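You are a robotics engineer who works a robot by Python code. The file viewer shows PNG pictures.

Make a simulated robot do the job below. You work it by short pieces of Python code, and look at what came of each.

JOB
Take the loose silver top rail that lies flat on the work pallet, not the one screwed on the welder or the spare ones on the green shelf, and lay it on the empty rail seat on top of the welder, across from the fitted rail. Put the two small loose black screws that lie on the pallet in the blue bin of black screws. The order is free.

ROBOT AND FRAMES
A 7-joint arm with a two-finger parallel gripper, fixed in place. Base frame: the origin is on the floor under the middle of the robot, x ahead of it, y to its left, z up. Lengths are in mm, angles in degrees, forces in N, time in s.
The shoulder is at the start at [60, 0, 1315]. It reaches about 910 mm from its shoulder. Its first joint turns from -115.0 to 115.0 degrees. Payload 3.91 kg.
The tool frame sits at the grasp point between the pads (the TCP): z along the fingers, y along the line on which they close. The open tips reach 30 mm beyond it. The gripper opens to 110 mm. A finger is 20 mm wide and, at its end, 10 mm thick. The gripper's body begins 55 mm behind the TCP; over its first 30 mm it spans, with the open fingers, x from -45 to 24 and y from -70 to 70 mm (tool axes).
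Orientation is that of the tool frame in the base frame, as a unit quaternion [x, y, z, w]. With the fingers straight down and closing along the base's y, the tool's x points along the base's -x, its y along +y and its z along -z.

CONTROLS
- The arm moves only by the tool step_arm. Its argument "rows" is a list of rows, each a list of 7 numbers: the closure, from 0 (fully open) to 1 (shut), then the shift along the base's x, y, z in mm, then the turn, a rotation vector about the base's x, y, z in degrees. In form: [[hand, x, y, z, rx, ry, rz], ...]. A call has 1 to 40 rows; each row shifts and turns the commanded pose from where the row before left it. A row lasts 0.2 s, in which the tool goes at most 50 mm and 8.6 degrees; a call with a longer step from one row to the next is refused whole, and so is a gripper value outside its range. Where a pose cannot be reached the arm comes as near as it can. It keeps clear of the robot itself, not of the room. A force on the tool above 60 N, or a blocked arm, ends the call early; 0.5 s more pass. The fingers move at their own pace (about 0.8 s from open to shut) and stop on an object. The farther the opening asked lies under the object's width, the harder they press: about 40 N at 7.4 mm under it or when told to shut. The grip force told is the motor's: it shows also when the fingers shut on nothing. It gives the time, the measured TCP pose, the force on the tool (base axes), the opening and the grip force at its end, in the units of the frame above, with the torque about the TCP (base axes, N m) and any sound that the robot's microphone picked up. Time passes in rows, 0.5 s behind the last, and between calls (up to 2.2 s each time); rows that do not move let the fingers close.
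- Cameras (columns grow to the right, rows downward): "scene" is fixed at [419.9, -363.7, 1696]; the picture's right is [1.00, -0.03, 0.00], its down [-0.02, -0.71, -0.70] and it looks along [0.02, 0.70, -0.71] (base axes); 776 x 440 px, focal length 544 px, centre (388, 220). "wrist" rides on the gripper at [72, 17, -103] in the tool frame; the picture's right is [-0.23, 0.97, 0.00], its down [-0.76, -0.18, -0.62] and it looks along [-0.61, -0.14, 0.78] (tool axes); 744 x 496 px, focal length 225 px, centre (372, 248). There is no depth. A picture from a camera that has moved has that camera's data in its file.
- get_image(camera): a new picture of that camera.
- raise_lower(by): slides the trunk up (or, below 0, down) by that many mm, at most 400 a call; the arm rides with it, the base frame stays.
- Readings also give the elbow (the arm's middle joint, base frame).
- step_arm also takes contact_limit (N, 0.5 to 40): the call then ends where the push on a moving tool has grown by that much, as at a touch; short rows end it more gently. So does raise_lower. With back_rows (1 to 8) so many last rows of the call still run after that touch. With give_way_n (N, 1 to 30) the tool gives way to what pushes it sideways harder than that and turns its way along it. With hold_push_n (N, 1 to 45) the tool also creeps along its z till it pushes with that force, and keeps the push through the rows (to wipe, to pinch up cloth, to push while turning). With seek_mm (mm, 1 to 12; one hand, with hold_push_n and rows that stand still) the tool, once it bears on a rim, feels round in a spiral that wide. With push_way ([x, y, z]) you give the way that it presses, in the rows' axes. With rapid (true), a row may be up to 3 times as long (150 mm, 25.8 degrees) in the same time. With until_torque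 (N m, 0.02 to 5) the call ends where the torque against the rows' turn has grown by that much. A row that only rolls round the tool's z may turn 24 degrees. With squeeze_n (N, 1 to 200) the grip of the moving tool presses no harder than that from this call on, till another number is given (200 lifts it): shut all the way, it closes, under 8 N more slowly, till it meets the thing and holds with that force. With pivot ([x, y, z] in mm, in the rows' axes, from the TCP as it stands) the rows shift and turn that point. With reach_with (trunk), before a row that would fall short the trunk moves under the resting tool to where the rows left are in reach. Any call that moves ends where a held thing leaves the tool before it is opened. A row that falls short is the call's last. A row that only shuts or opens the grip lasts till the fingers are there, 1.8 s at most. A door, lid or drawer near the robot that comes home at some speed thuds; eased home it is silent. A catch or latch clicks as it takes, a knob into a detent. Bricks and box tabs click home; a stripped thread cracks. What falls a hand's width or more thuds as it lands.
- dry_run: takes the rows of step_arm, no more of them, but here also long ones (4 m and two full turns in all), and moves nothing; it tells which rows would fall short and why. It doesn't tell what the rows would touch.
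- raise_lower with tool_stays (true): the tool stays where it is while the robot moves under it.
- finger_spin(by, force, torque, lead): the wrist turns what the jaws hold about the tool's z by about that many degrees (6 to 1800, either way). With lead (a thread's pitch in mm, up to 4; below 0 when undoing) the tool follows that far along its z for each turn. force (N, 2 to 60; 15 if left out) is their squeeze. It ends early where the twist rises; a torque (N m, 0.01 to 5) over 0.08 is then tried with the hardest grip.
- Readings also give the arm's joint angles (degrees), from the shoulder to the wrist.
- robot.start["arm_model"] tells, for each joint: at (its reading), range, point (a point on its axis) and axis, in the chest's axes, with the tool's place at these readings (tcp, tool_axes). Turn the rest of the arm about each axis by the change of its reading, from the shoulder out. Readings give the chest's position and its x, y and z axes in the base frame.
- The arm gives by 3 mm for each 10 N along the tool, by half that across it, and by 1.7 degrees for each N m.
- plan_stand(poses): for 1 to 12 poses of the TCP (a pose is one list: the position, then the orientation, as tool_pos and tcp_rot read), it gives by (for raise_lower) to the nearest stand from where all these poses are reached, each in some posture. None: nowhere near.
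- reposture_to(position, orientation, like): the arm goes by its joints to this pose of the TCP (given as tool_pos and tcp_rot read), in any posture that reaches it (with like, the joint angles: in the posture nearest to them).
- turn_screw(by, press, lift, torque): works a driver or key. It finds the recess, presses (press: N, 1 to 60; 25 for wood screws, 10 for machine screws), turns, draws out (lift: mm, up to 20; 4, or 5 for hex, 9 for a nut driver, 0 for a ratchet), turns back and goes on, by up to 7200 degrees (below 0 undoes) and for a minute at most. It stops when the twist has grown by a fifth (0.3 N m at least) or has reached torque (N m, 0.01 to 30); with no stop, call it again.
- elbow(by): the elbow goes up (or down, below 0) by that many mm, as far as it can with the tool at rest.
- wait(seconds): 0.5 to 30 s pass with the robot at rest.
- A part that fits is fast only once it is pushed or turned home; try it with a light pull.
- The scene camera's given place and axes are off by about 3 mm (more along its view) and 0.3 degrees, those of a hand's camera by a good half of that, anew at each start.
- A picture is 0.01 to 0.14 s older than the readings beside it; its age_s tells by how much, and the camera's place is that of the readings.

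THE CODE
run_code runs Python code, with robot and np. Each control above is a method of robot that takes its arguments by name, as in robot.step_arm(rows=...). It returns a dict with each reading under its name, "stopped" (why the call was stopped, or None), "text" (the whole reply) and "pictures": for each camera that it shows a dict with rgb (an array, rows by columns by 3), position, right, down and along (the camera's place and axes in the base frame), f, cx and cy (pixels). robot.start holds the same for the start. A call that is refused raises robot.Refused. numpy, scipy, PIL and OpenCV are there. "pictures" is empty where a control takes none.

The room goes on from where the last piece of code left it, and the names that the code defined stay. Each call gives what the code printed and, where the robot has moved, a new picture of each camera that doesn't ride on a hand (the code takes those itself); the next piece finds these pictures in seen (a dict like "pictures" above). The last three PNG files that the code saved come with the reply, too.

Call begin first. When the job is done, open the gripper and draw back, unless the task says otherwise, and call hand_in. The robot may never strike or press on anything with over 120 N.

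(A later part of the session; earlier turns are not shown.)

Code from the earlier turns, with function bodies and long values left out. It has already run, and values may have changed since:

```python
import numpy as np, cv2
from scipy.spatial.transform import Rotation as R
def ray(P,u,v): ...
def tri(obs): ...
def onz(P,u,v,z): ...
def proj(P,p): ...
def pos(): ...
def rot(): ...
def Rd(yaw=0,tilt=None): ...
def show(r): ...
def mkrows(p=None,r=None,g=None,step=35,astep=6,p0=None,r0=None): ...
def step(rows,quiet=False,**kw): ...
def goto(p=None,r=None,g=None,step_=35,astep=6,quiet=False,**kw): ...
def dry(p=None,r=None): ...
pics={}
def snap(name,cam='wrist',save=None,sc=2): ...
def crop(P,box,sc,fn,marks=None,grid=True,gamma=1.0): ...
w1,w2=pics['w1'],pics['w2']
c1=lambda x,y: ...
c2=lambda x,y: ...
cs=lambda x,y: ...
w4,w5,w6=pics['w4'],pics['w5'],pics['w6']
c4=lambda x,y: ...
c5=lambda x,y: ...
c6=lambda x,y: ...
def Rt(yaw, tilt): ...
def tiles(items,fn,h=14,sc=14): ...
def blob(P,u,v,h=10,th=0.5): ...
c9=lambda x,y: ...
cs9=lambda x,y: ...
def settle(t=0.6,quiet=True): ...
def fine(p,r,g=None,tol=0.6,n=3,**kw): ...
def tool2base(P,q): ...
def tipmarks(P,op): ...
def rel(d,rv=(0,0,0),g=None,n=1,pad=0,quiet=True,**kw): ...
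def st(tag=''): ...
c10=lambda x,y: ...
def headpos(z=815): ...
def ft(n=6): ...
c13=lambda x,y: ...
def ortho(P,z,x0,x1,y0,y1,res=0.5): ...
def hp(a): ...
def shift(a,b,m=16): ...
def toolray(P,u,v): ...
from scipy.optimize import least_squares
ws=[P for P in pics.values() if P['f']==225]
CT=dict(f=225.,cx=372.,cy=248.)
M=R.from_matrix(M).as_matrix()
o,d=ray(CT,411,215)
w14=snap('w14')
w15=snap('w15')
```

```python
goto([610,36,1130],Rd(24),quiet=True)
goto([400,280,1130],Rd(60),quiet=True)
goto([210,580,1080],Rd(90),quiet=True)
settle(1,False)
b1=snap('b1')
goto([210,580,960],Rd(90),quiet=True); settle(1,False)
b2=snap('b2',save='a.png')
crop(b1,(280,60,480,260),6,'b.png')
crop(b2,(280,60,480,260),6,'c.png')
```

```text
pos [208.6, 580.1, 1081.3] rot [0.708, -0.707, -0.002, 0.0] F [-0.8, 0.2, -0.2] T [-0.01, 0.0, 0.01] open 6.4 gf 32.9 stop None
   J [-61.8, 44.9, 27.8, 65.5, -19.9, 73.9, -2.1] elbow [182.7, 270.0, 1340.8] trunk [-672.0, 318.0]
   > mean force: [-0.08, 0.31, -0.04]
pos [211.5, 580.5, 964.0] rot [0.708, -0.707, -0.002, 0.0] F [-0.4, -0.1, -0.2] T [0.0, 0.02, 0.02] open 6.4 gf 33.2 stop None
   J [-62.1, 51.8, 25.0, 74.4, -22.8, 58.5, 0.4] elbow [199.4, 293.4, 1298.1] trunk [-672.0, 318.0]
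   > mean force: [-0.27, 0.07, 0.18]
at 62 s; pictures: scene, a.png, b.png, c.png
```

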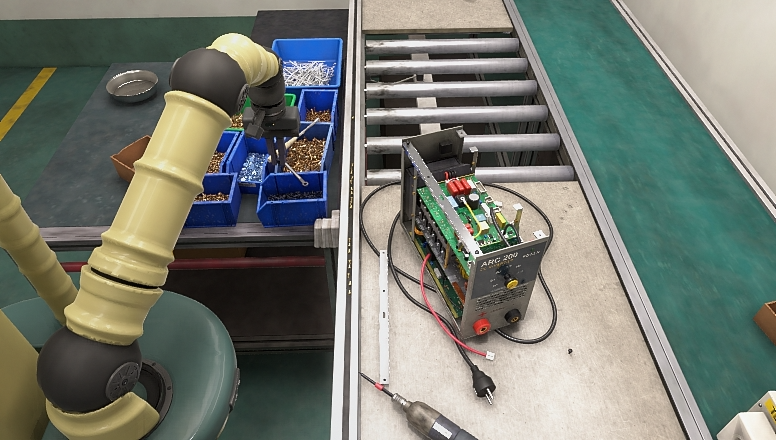

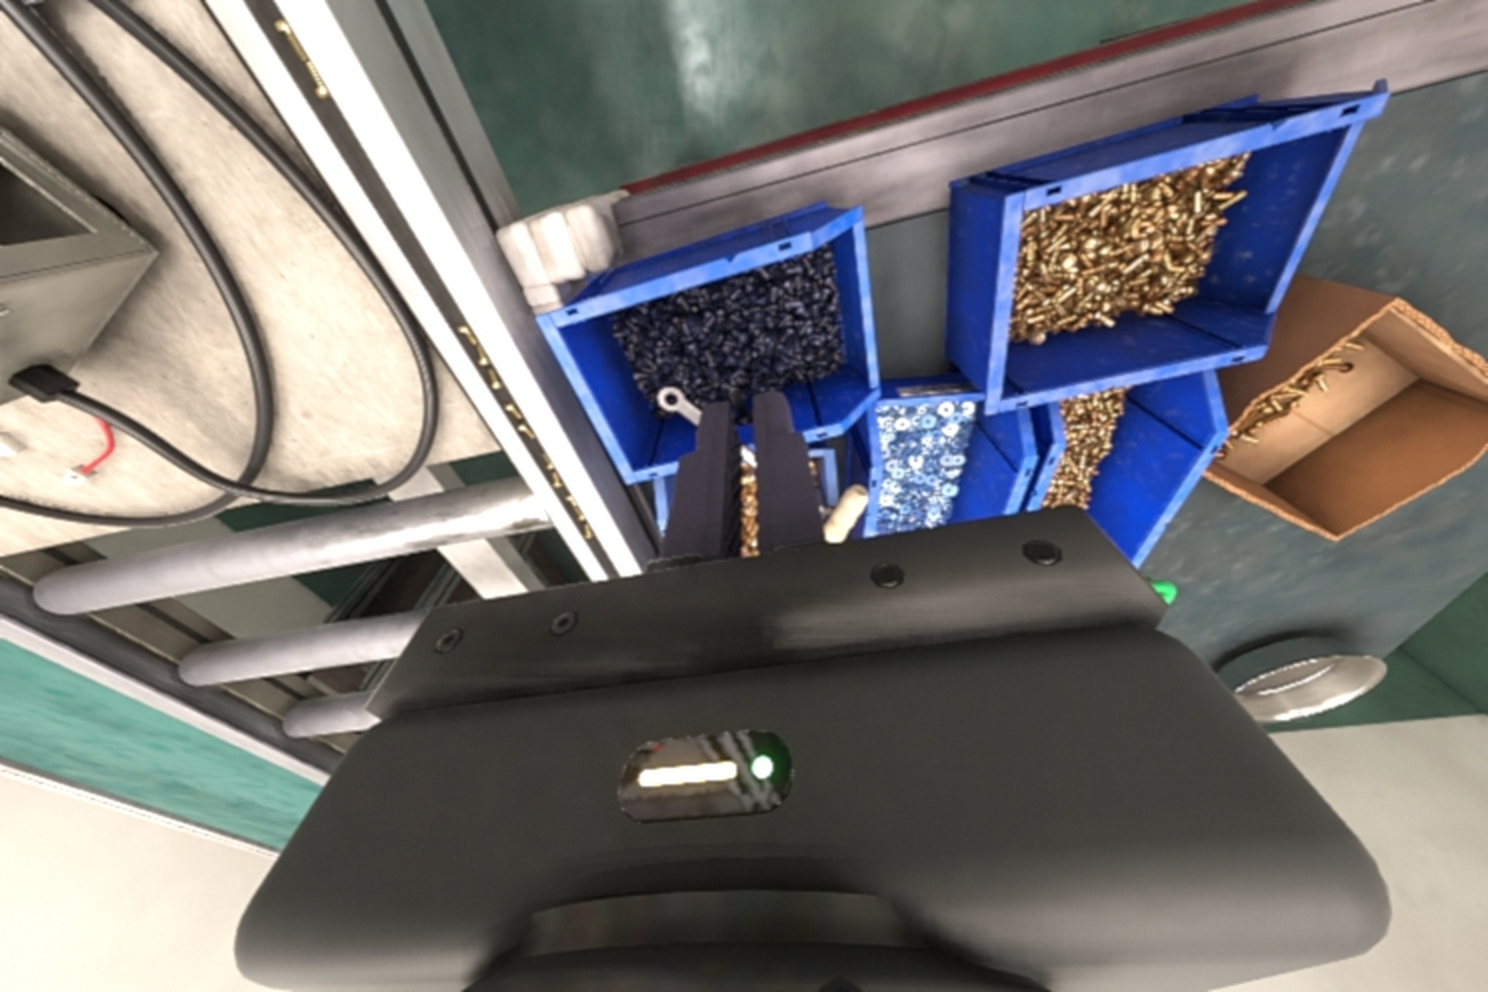

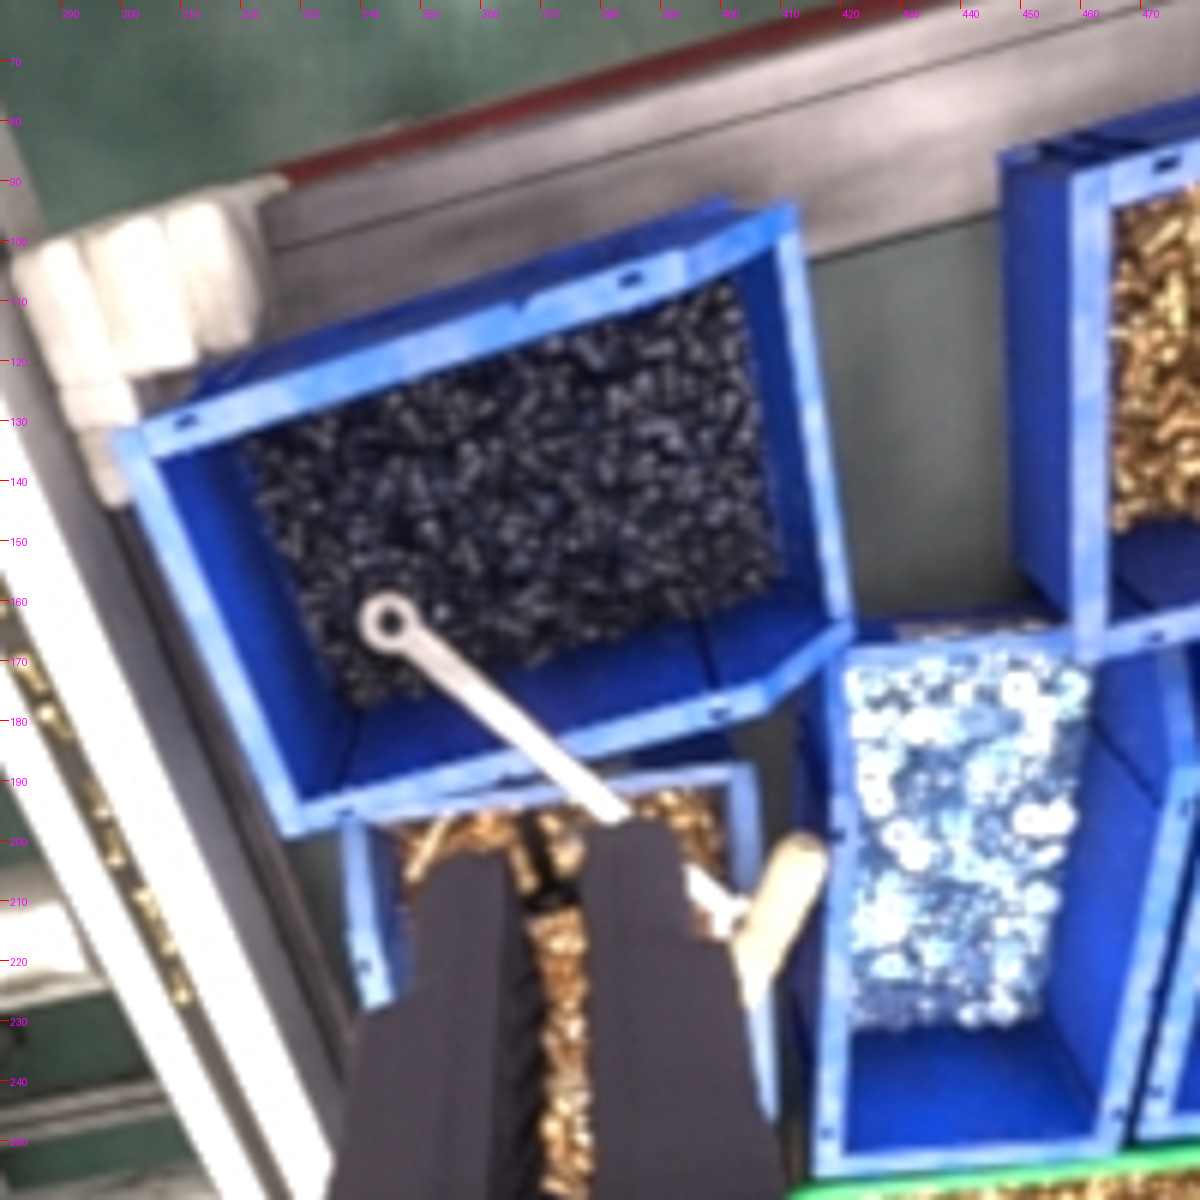

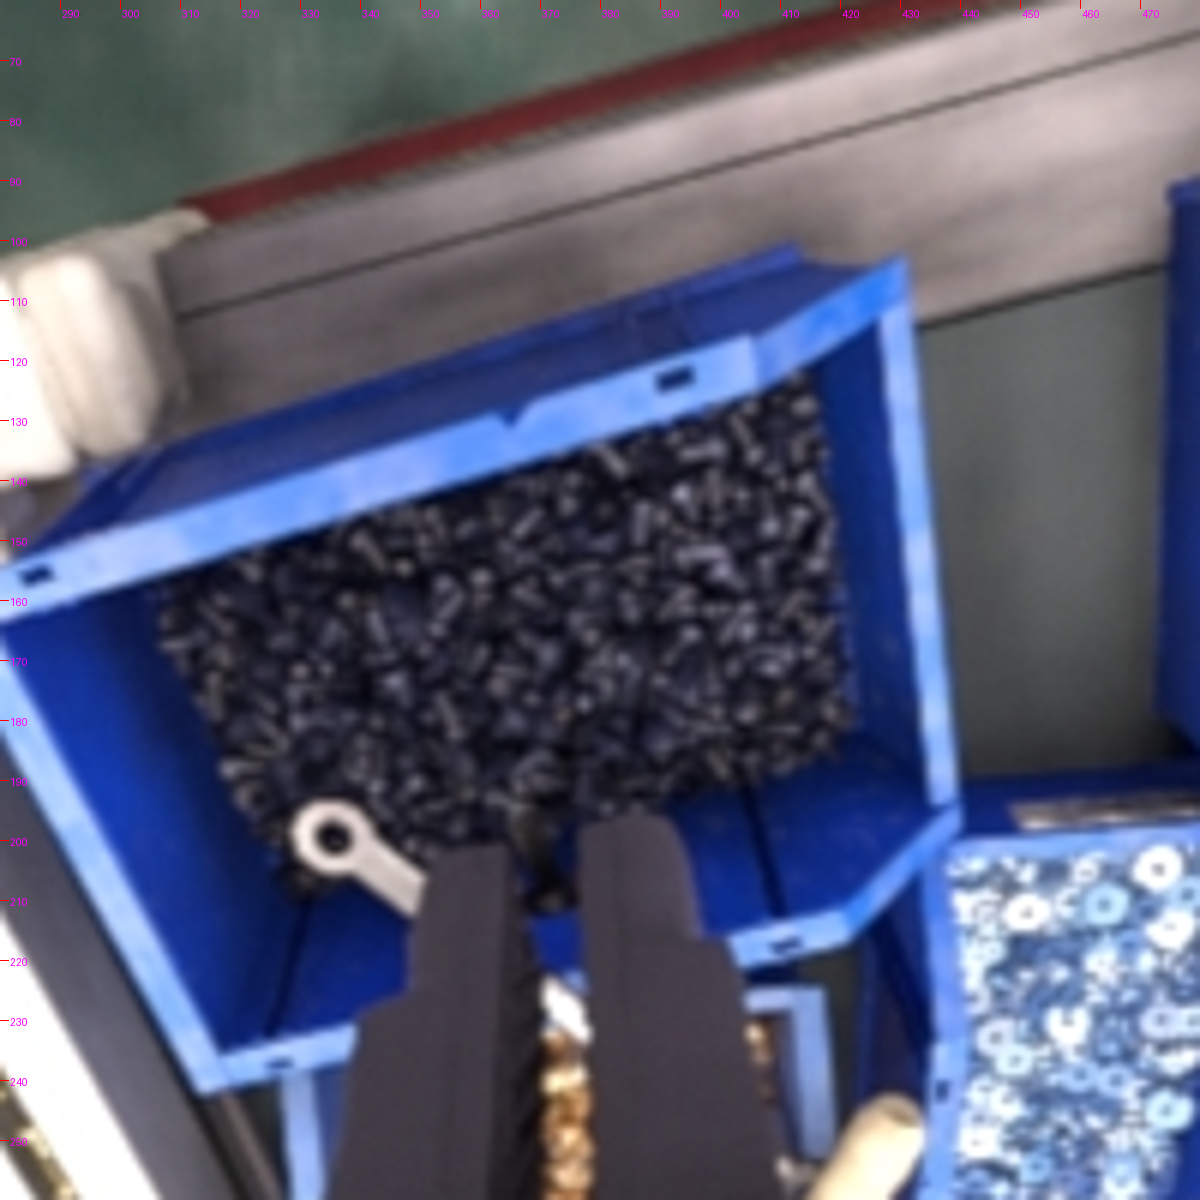

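```python
B1=lambda x,y:(b1,280+x/6,60+y/6)
B2=lambda x,y:(b2,280+x/6,60+y/6)
for n,a,b in [('ring',(390,622),(333,836)),('slot nl',(630,279),(675,379)),('slot nr',(186,421),(36,575)),('slot fl',(720,713),(786,945)),('slot fr',(346,815),(281,1063)),('pile',(668,430),(705,555)),('pile2',(597,350),(612,458)),('lip n',(795,203),(905,258)),('lip f',(853,630),(960,825)),('handle',(808,835),(890,1098))]:
    print(n,tri([B1(*a),B2(*b)]))
```

```text
ring (array([255.4, 604.9, 850. ]), [0.0, 0.0])
slot nl (array([185.5, 546.8, 860.1]), [0.4, 0.4])
slot nr (array([287.7, 553.3, 845.5]), [0.5, 0.5])
slot fl (array([180.6, 647.7, 845.1]), [0.5, 0.5])
slot fr (array([284.4, 654.4, 841.7]), [0.2, 0.2])
pile (array([181.2, 591.4, 789. ]), [1.2, 1.2])
pile2 (array([195.4, 564.6, 815. ]), [1.0, 1.0])
lip n (array([144. , 547.6, 806.6]), [0.6, 0.6])
lip f (array([141.9, 643.8, 820. ]), [0.9, 0.9])
handle (array([163.6, 685.2, 849.3]), [1.6, 1.6])
at 62 s; pictures: none, as the robot has not moved
```

```python
goto([203,592,890],Rd(90),quiet=True); settle(1,False)
r=goto([203,592,838],Rd(90),step_=5,contact_limit=3); settle(0.6,False)
b3=snap('b3'); crop(b3,(280,110,480,290),6,'a.png',gamma=0.7)
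```

```text
pos [201.5, 592.7, 887.5] rot [0.708, -0.706, 0.004, 0.0] F [-0.1, 0.3, 0.2] T [0.0, 0.0, -0.03] open 6.4 gf 32.6 stop None
   J [-65.0, 59.3, 22.4, 72.6, -24.8, 53.0, 2.5] elbow [196.9, 323.9, 1254.1] trunk [-672.0, 318.0]
   > mean force: [0.06, -0.1, -0.08]
pos [200.9, 592.9, 836.4] rot [-0.706, 0.708, -0.001, 0.001] F [0.4, 0.0, 1.2] T [0.0, -0.01, 0.02] open 6.4 gf 32.9 stop None
   J [-65.6, 63.9, 21.0, 72.9, -25.8, 47.8, 3.3] elbow [198.8, 336.6, 1224.3] trunk [-672.0, 318.0]
   > joints allow a turn about the tool's z of: [220.0, -200.0]
pos [201.4, 590.4, 836.4] rot [-0.706, 0.708, -0.001, 0.001] F [-0.4, 0.2, 0.1] T [0.03, 0.02, 0.01] open 6.4 gf 32.9 stop None
   J [-65.6, 63.9, 20.9, 73.0, -25.8, 47.7, 3.4] elbow [198.8, 336.6, 1224.3] trunk [-672.0, 318.0]
   > mean force: [0.02, -0.37, -0.06]
at 67 s; pictures: scene, a.png
```

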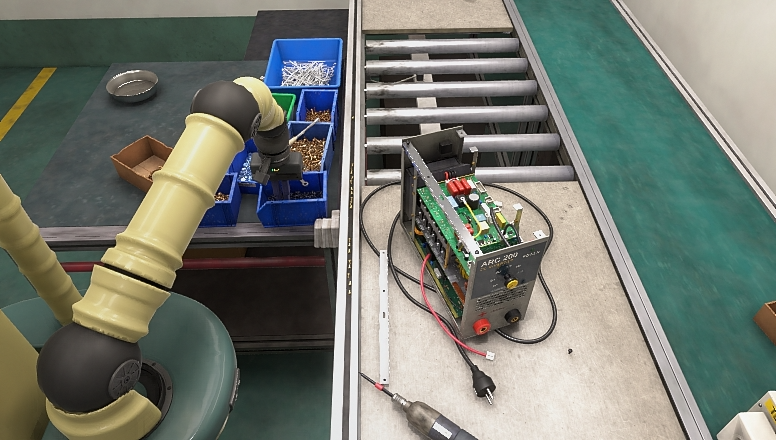

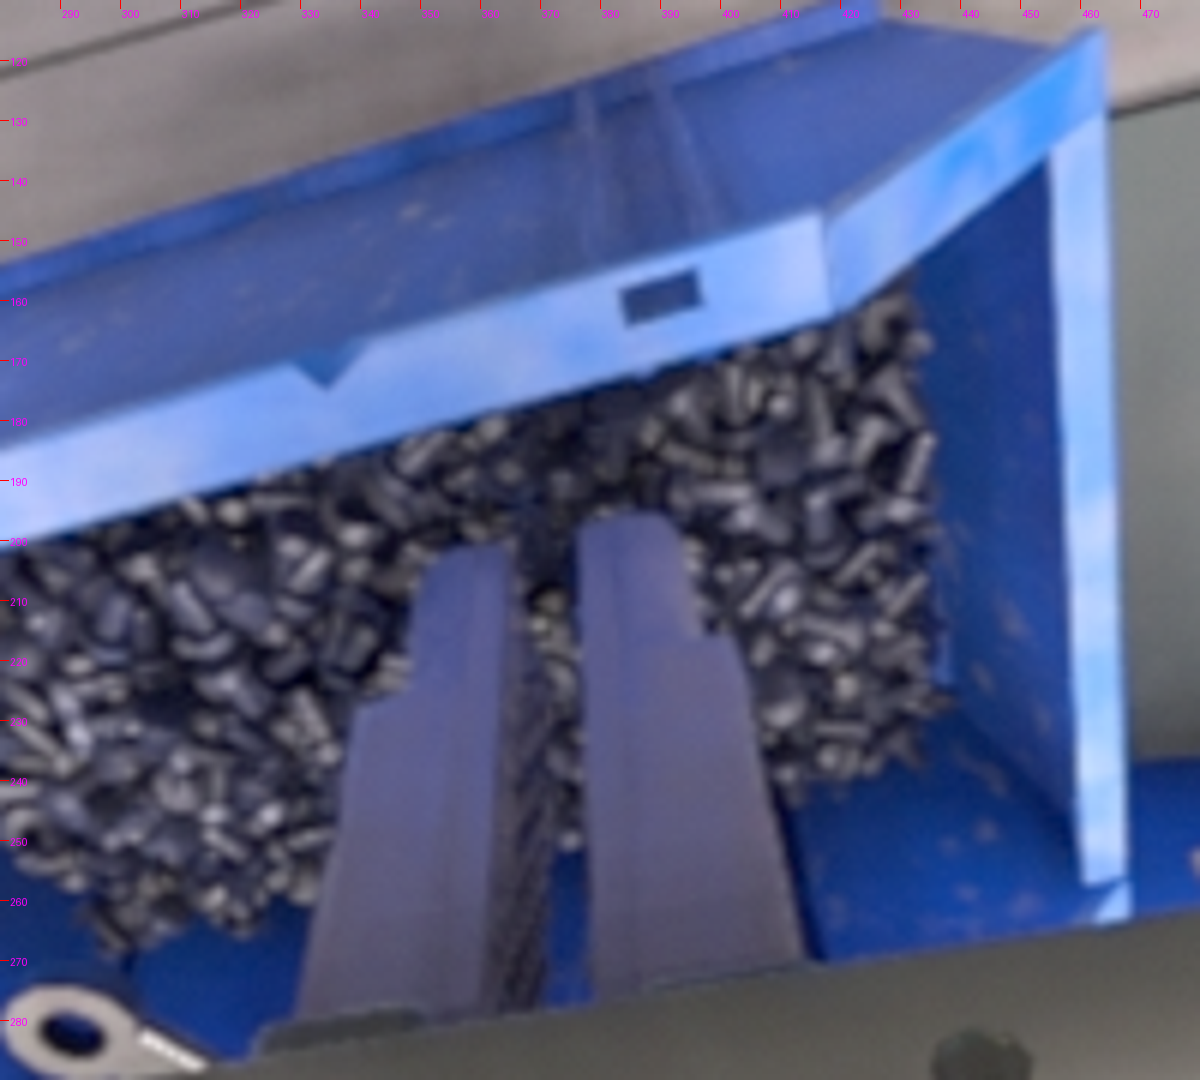

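```python
g=1-18/110
step([[g,0,0,0,0,0,0]]*4); settle(1,False)
b4=snap('b4'); crop(b4,(280,110,480,290),6,'a.png',gamma=0.7)
goto([203,591,960],Rd(90),step_=15,quiet=True); settle(0.6,False)
b5=snap('b5'); crop(b5,(280,60,480,260),6,'b.png',gamma=0.7)
```

```text
pos [201.5, 590.5, 836.1] rot [-0.706, 0.708, -0.001, 0.001] F [-0.6, 0.0, -0.1] T [0.04, 0.0, 0.03] open 17.8 gf 0.1 stop None
   J [-65.6, 64.0, 20.9, 72.9, -25.8, 47.7, 3.3] elbow [198.8, 336.6, 1224.3] trunk [-672.0, 318.0]
   > mean force: [0.0, 0.02, 0.03]
   > joints allow a turn about the tool's z of: [220.0, -200.0]
pos [201.5, 590.5, 836.1] rot [-0.706, 0.708, -0.001, 0.001] F [0.0, 0.1, -0.2] T [0.0, 0.0, -0.01] open 17.8 gf 0.1 stop None
   J [-65.6, 64.0, 20.9, 72.9, -25.8, 47.7, 3.3] elbow [198.8, 336.6, 1224.3] trunk [-672.0, 318.0]
   > mean force: [-0.04, -0.01, -0.14]
pos [204.6, 591.1, 960.5] rot [-0.705, 0.709, 0.002, -0.002] F [-0.5, 0.3, -0.3] T [0.01, 0.03, 0.0] open 17.8 gf 0.1 stop None
   J [-63.7, 53.4, 24.2, 71.2, -21.8, 59.9, 0.2] elbow [195.0, 303.5, 1289.2] trunk [-672.0, 318.0]
   > mean force: [0.18, 0.28, -0.19]
at 73 s; pictures: scene, a.png, b.png
```

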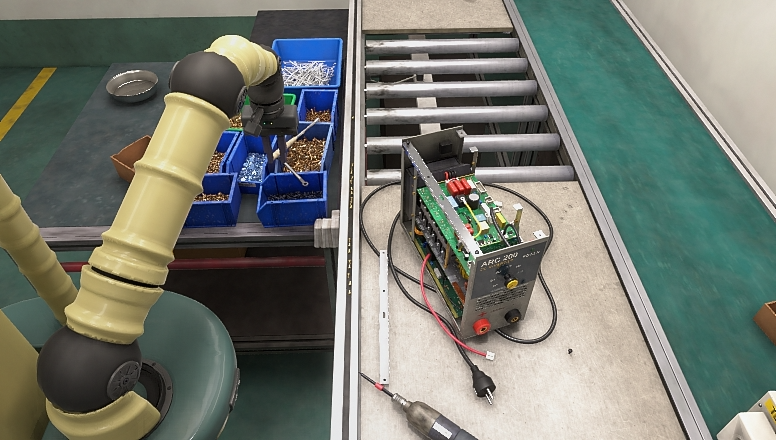

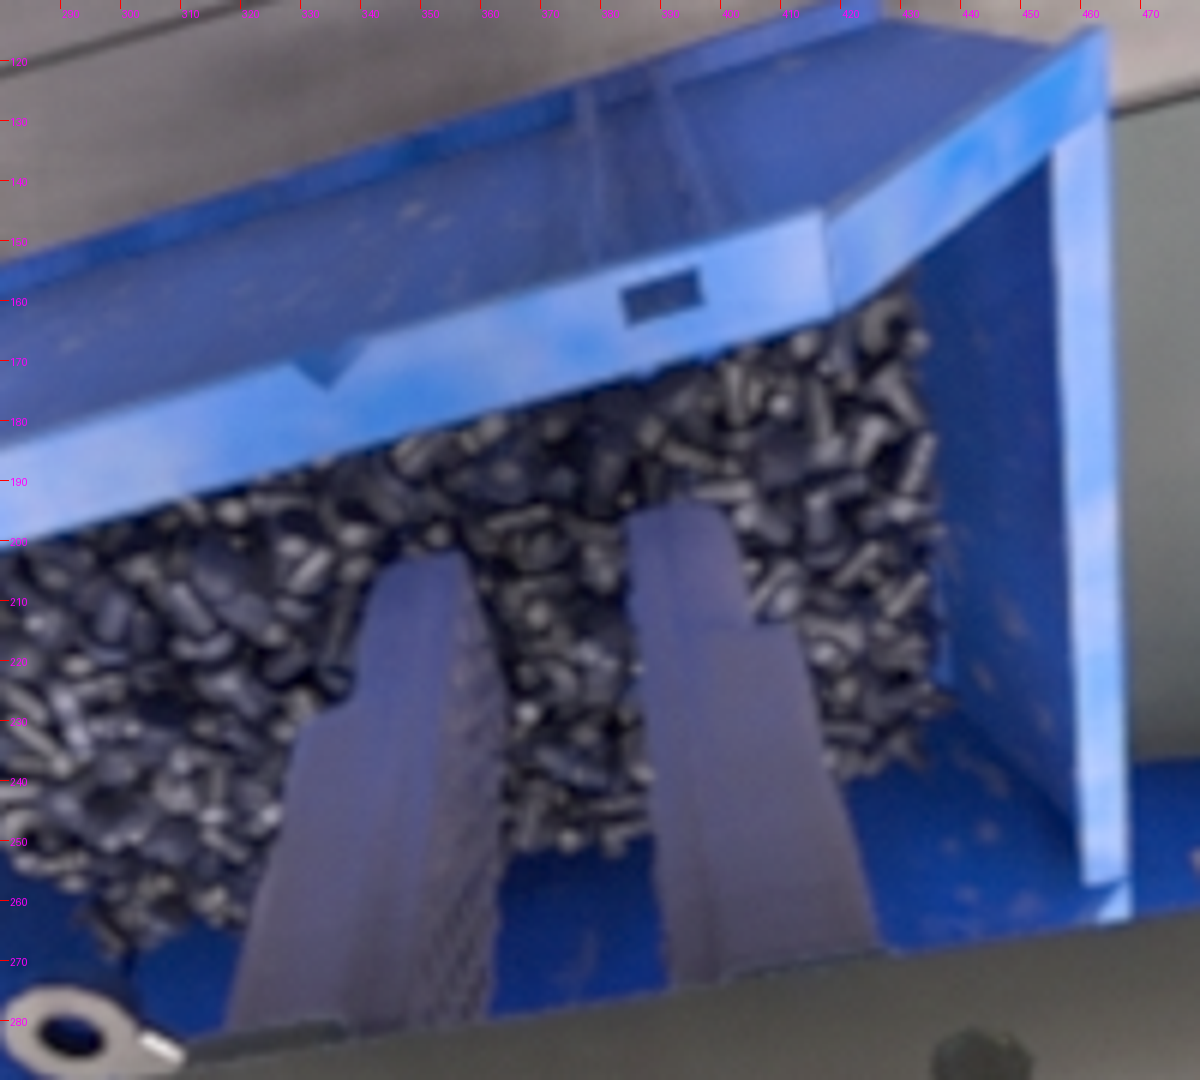

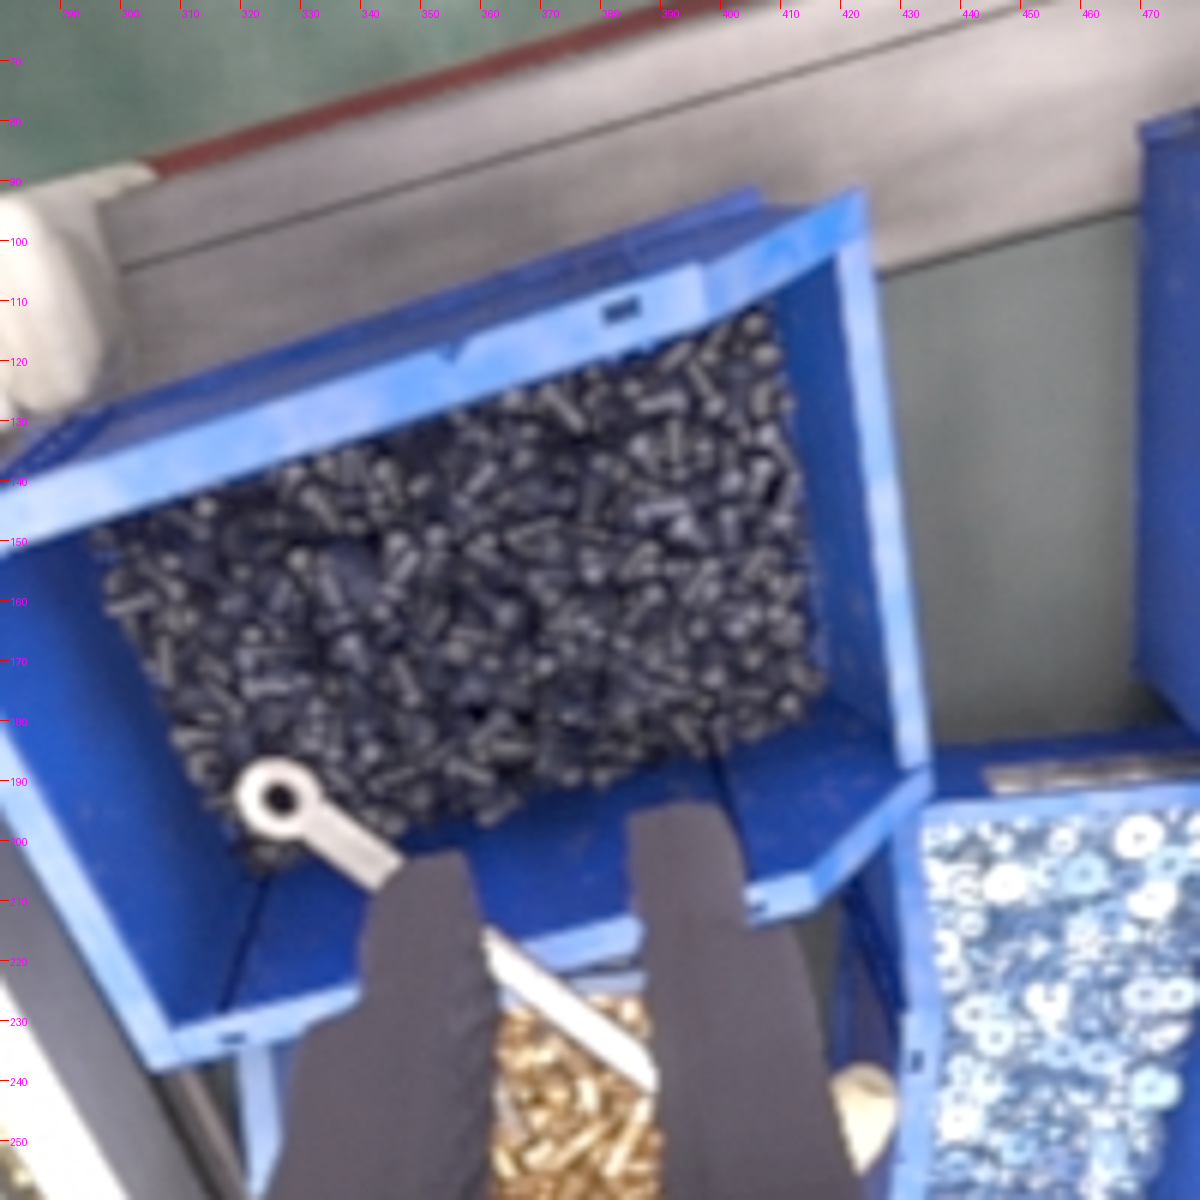

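```python
goto([203,591,1140],Rd(90),quiet=True)
goto([400,280,1140],Rd(60),quiet=True)
goto([660,70,1140],Rt(22,-20),quiet=True)
dry([760,110,980],Rt(22,-20))
goto([760,110,980],Rt(22,-20),quiet=True); settle(1,False)
x1=snap('x1',save='a.png')
dry([772,157,846],Rt(22,-20))
```

```text
every row is in reach
pos [761.0, 110.1, 979.3] rot [-0.188, 0.967, 0.031, 0.171] F [-0.8, -0.7, 0.1] T [0.02, 0.01, 0.01] open 17.8 gf 0.0 stop None
   J [-4.8, 56.1, 6.1, 59.6, -0.5, 45.1, -14.3] elbow [400.3, 34.6, 1271.5] trunk [-672.0, 318.0]
   > mean force: [-0.12, -0.11, 0.05]
every row is in reach
at 83 s; pictures: scene, a.png
```

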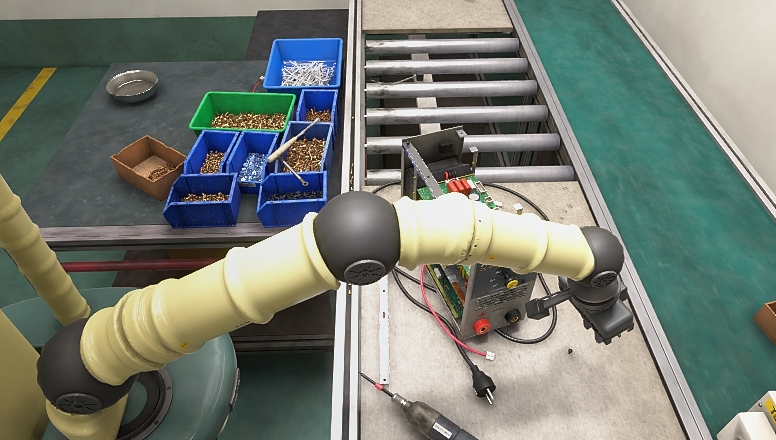

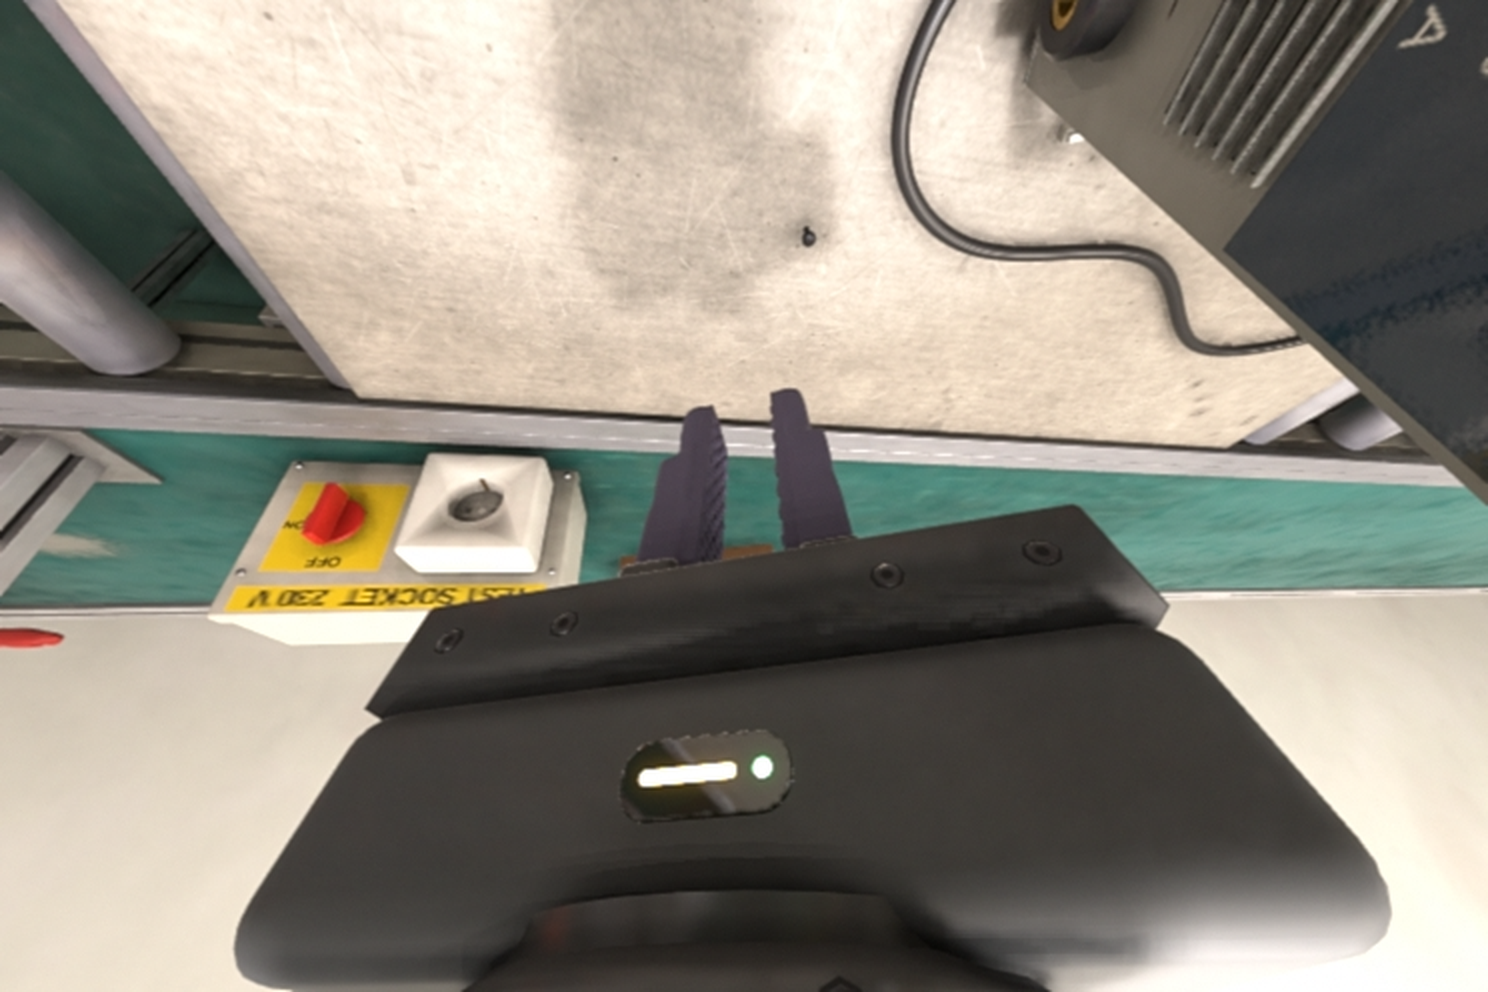

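```python
print(tri([(x1,404.3,119.3),(w5,90,233.5),(w4,55,132.5)]))
goto([752,135,900],Rt(22,-20),step_=10,quiet=True); settle(2,False)
x2=snap('x2',save='a.png')
```

```text
(array([772.7, 156.9, 820.4]), [0.6, 0.6, 1.0])
pos [752.4, 133.0, 901.1] rot [-0.187, 0.967, 0.035, 0.171] F [0.4, -0.5, 0.5] T [-0.01, -0.02, -0.01] open 17.8 gf 0.1 stop None
   J [-6.9, 61.5, 5.7, 63.5, -0.6, 35.6, -12.7] elbow [415.2, 48.0, 1238.8] trunk [-672.0, 318.0]
   > mean force: [0.08, -0.1, 0.1]
at 87 s; pictures: scene, a.png
```

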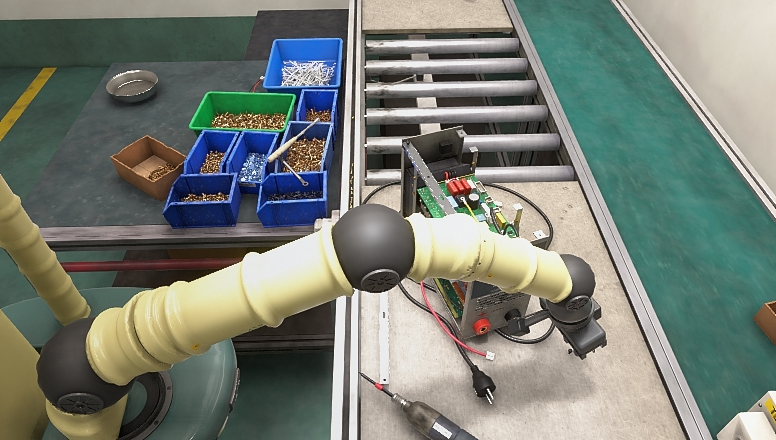

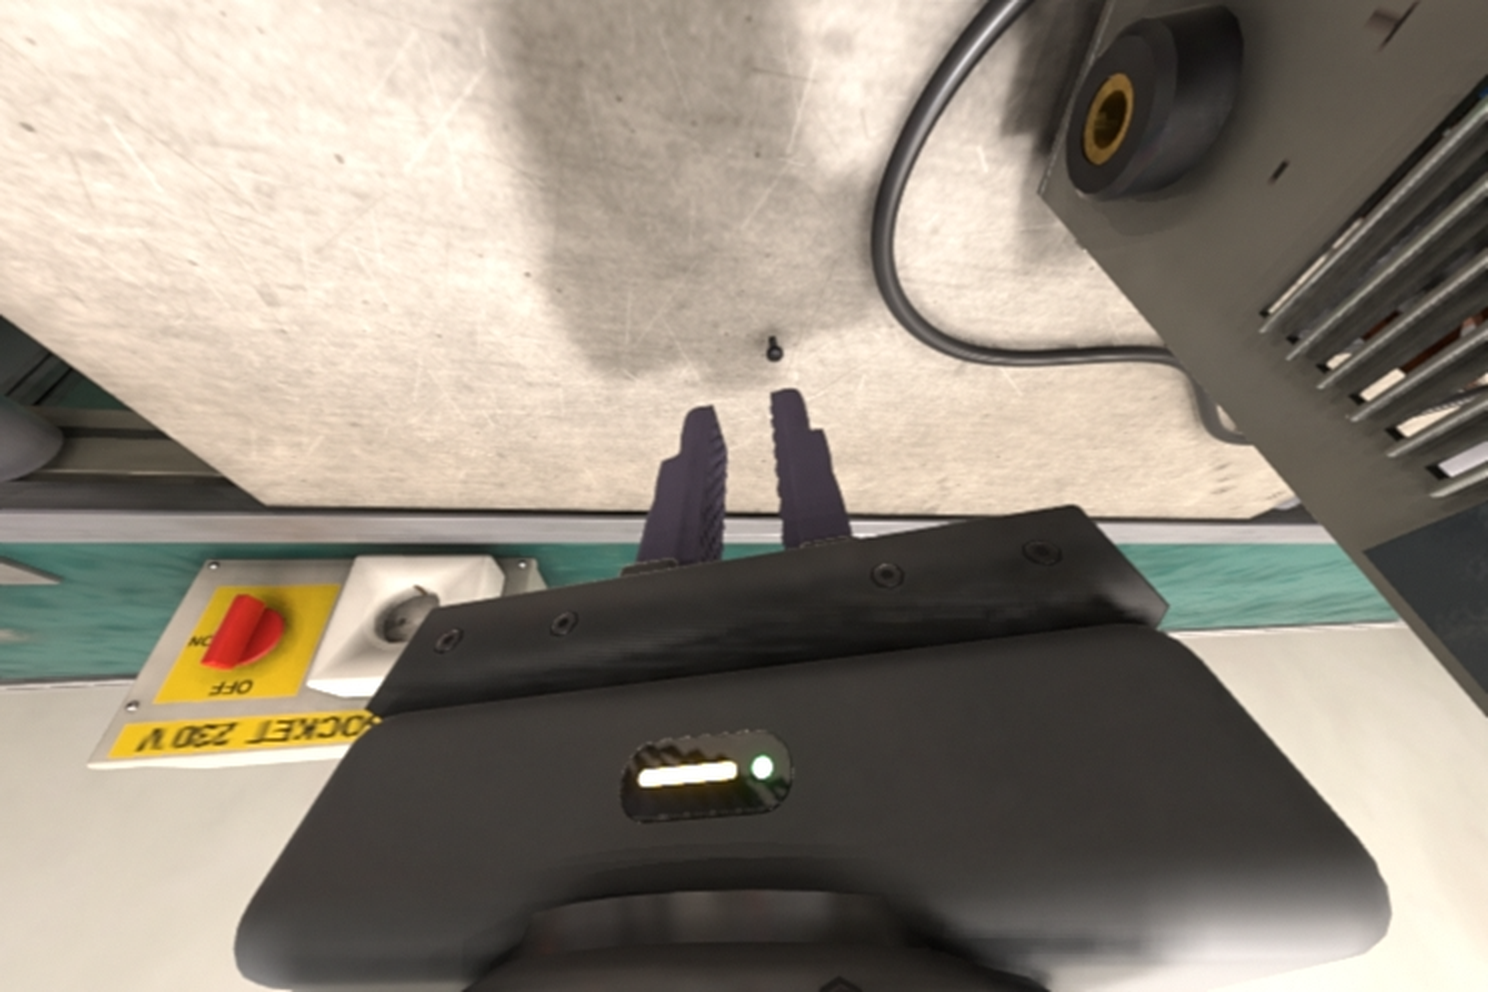

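```python
hb=tri([(x1,404.3,119.3),(x2,387.3,176.5),(w5,90,233.5),(w4,55,132.5)]); print(hb)
H=hb[0]; RR=Rt(22,-20)
tg=H-RR.apply([0,0.5,29.5]); print(tg)
goto(tg-RR.apply([0,0,25]),RR,g=1-20/110,step_=4,contact_limit=4); settle(1.5,False)
x3=snap('x3',save='a.png'); crop(x3,(320,160,440,270),8,'b.png',marks=[proj(CT,[0,0.5,29.5+25])])
```

```text
(array([773.5, 157. , 820.3]), [0.3, 1.5, 0.5, 1.5])
[764.33239443 152.75677955 848.02093231]
pos [756.3, 149.0, 869.9] rot [-0.188, 0.967, 0.032, 0.167] F [-0.4, 0.2, -0.1] T [-0.02, -0.01, -0.03] open 22.5 gf 0.0 stop None
   J [-8.8, 65.4, 4.9, 60.3, -0.9, 35.0, -11.2] elbow [422.4, 60.6, 1217.1] trunk [-672.0, 318.0]
   > joints allow a turn about the tool's z of: [210.0, -190.0]
pos [756.0, 148.6, 870.4] rot [-0.188, 0.967, 0.032, 0.167] F [0.0, -0.6, 0.0] T [-0.02, -0.03, -0.04] open 19.6 gf 0.0 stop None
   J [-8.8, 65.3, 4.9, 60.5, -0.8, 34.9, -11.2] elbow [422.4, 60.6, 1217.1] trunk [-672.0, 318.0]
   > mean force: [-0.15, -0.04, 0.01]
at 92 s; pictures: scene, a.png, b.png
```

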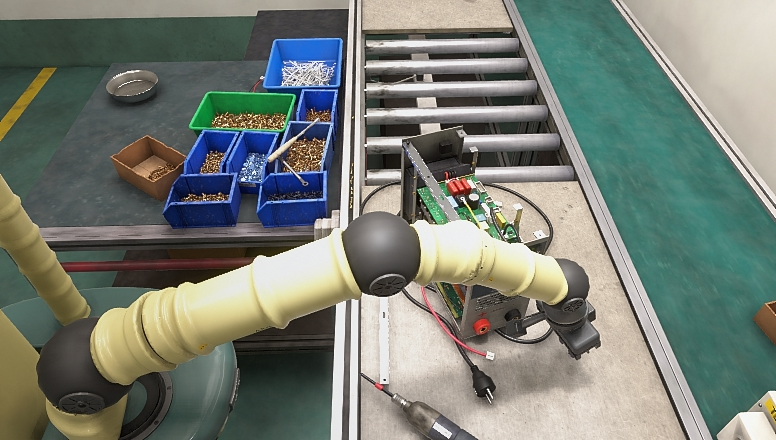

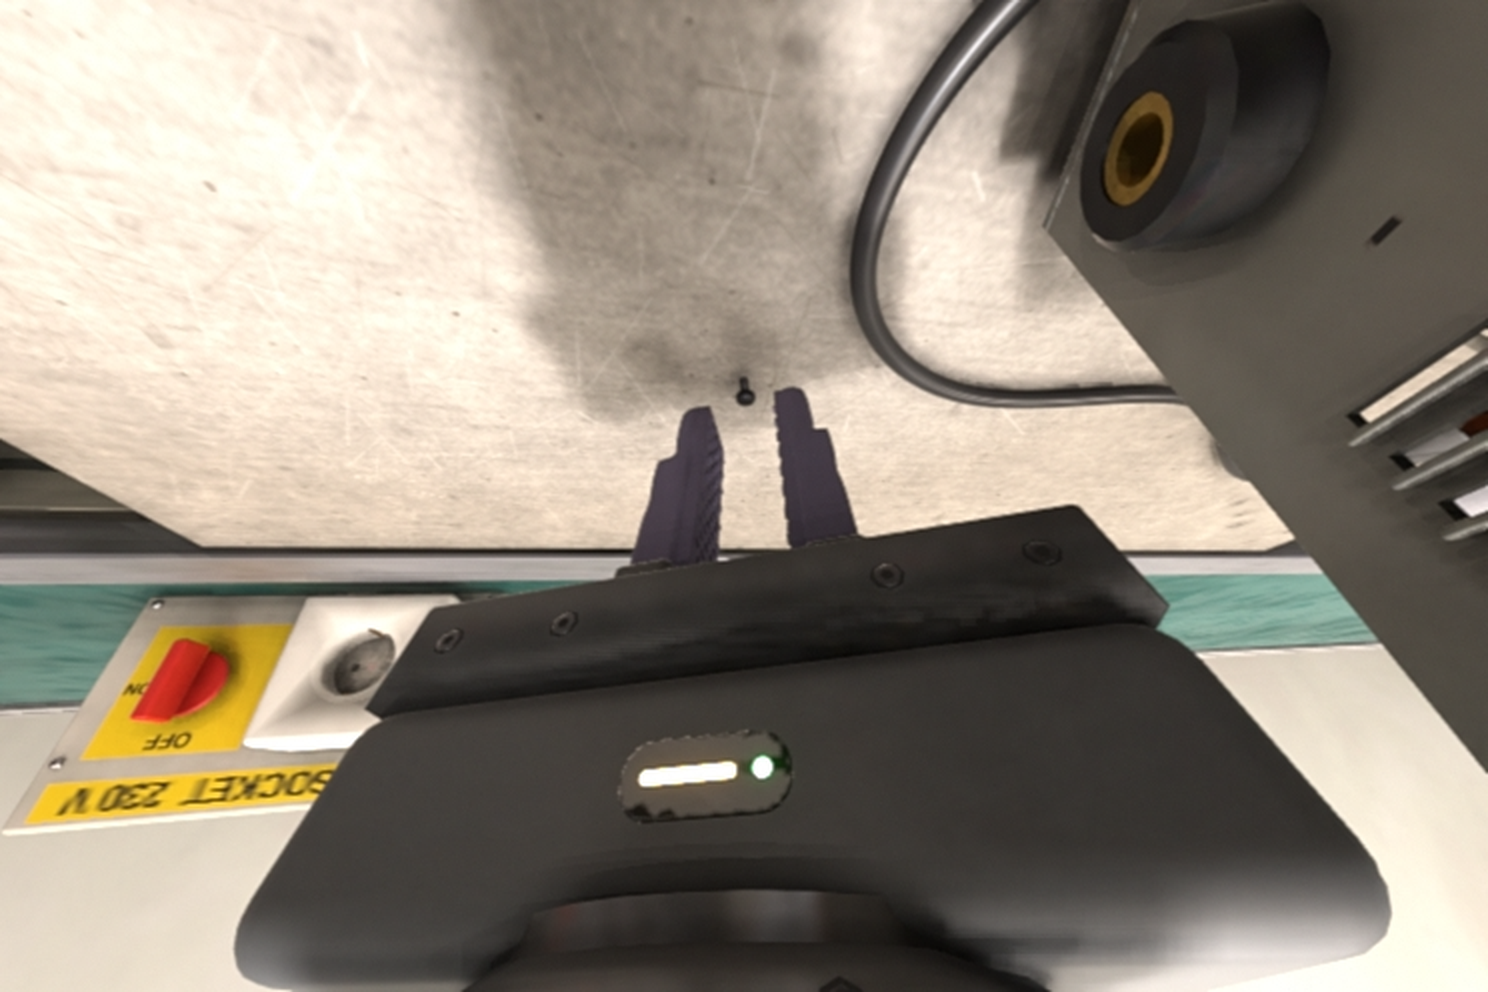

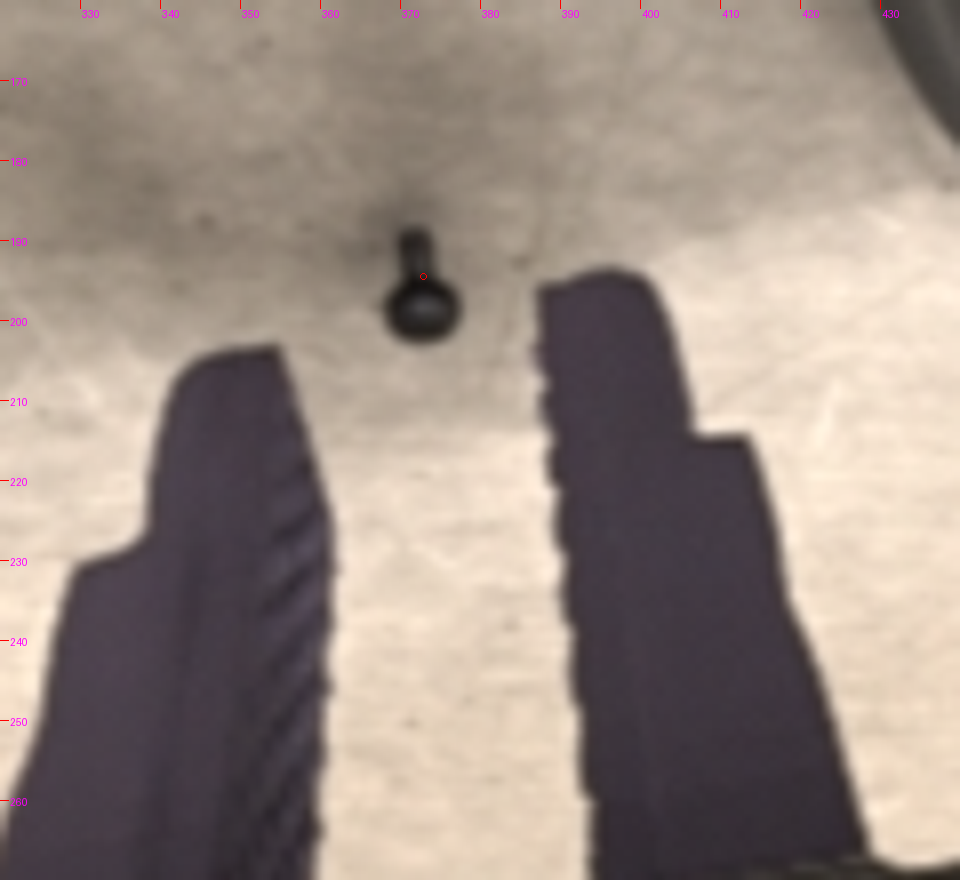

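```python
hb=tri([(x1,404.3,119.3),(x2,387.3,176.5),(x3,372.7,198.5),(x3,372.7,198.5),(w5,90,233.5),(w4,55,132.5)]); print(hb)
H=hb[0]; tg=H-rot().apply([-1,0.3,29.5]); print(tg)
goto(tg,None,step_=2,contact_limit=3); settle(1.5,False)
x4=snap('x4'); crop(x4,(320,160,440,270),8,'b.png',marks=[proj(CT,[-1,0.3,29.5])])
```

```text
(array([774.2, 156.4, 820.6]), [1.2, 1.2, 1.6, 1.6, 1.3, 1.7])
[764.25999624 152.0882331  848.05805877]
pos [763.4, 154.3, 848.7] rot [-0.188, 0.967, 0.032, 0.167] F [-0.6, 0.4, 1.0] T [0.02, -0.01, 0.0] open 19.6 gf 0.1 stop None
   J [-9.2, 68.9, 4.8, 56.8, -0.9, 35.1, -11.1] elbow [429.0, 65.1, 1191.4] trunk [-672.0, 318.0]
   > joints allow a turn about the tool's z of: [210.0, -190.0]
pos [763.3, 154.2, 848.9] rot [-0.188, 0.967, 0.032, 0.167] F [0.2, 0.7, -0.2] T [0.0, -0.01, 0.01] open 19.6 gf 0.1 stop None
   J [-9.2, 68.8, 4.8, 56.8, -0.9, 35.1, -11.1] elbow [429.9, 63.4, 1192.6] trunk [-672.0, 318.0]
   > mean force: [-0.09, 0.05, -0.21]
at 96 s; pictures: scene, b.png
```

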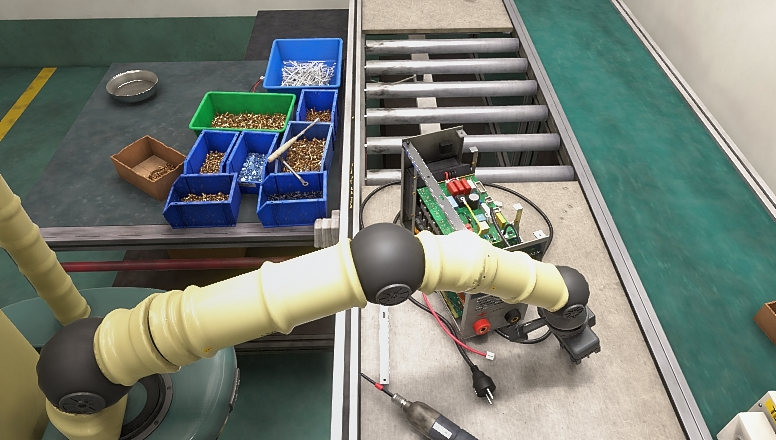

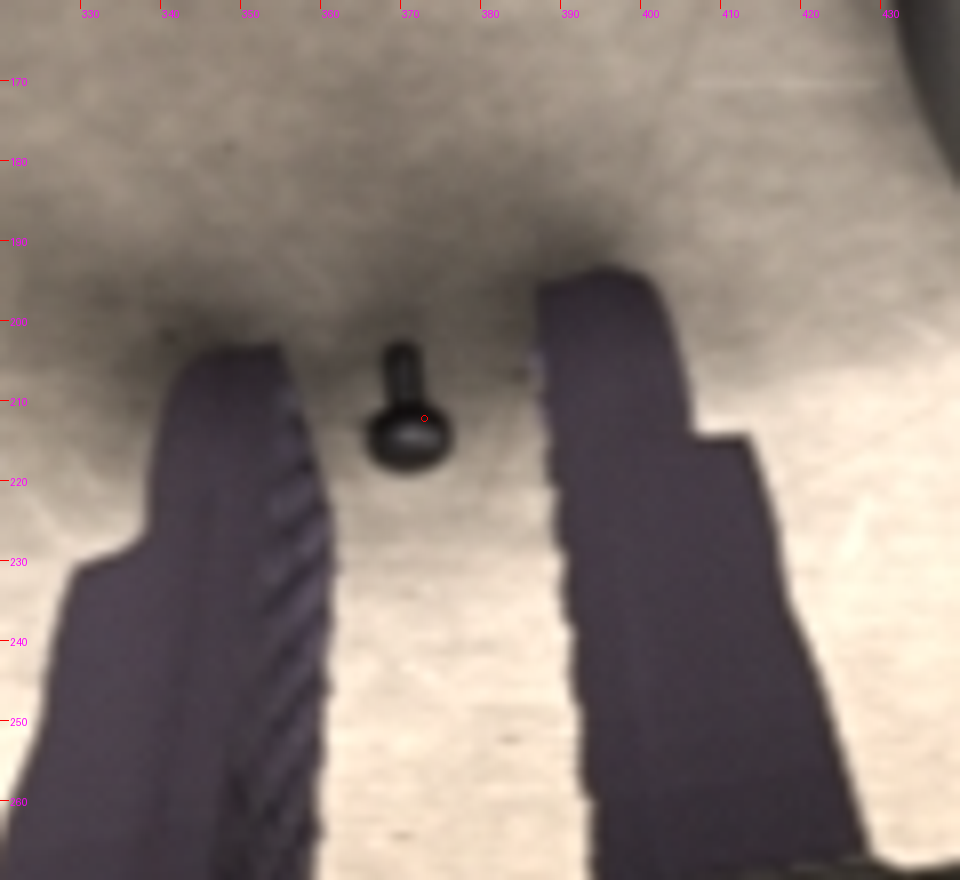

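```python
d=rot().apply([-1.5,-1.3,0]); d[2]=-1.0
rel(d,n=2,contact_limit=3); settle(1.2,False)
x5=snap('x5'); crop(x5,(320,160,440,270),7,'a.png',marks=[proj(CT,[-1,0.3,29.5])])
r=step([[1,0,0,0,0,0,0]]*7,squeeze_n=15)
x6=snap('x6'); crop(x6,(320,160,440,270),7,'b.png')
r=rel((0,-8,30),n=5); settle(0.6,False)
x7=snap('x7'); crop(x7,(320,160,440,270),7,'c.png')
```

```text
pos [766.4, 150.9, 849.0] rot [-0.188, 0.967, 0.033, 0.169] F [1.5, 0.7, 2.2] T [-0.01, -0.03, 0.04] open 19.6 gf 0.1 stop None
   J [-9.1, 69.3, 4.9, 56.0, -0.9, 35.4, -11.3] elbow [433.6, 63.1, 1191.1] trunk [-672.0, 318.0]
   > mean force: [1.08, 0.77, 2.42]
pos [766.4, 150.7, 849.0] rot [-0.187, 0.967, 0.032, 0.17] F [-0.6, -0.7, 2.9] T [-0.02, 0.02, -0.01] open 6.5 gf 33.7 stop None
   J [-9.0, 69.2, 4.9, 56.1, -0.9, 35.1, -11.3] elbow [433.6, 63.1, 1191.1] trunk [-672.0, 318.0]
   > mean force: [-0.1, -0.05, 3.12]
   > joints allow a turn about the tool's z of: [210.0, -190.0]
pos [764.0, 144.1, 876.8] rot [-0.187, 0.967, 0.032, 0.17] F [-0.4, 0.0, 0.0] T [0.01, 0.02, 0.02] open 6.5 gf 33.1 stop None
   J [-8.1, 66.0, 5.2, 57.5, -0.9, 37.0, -11.9] elbow [427.7, 57.4, 1210.7] trunk [-672.0, 318.0]
   > mean force: [0.31, 0.04, 0.3]
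at 102 s; pictures: scene, a.png, b.png, c.png
```

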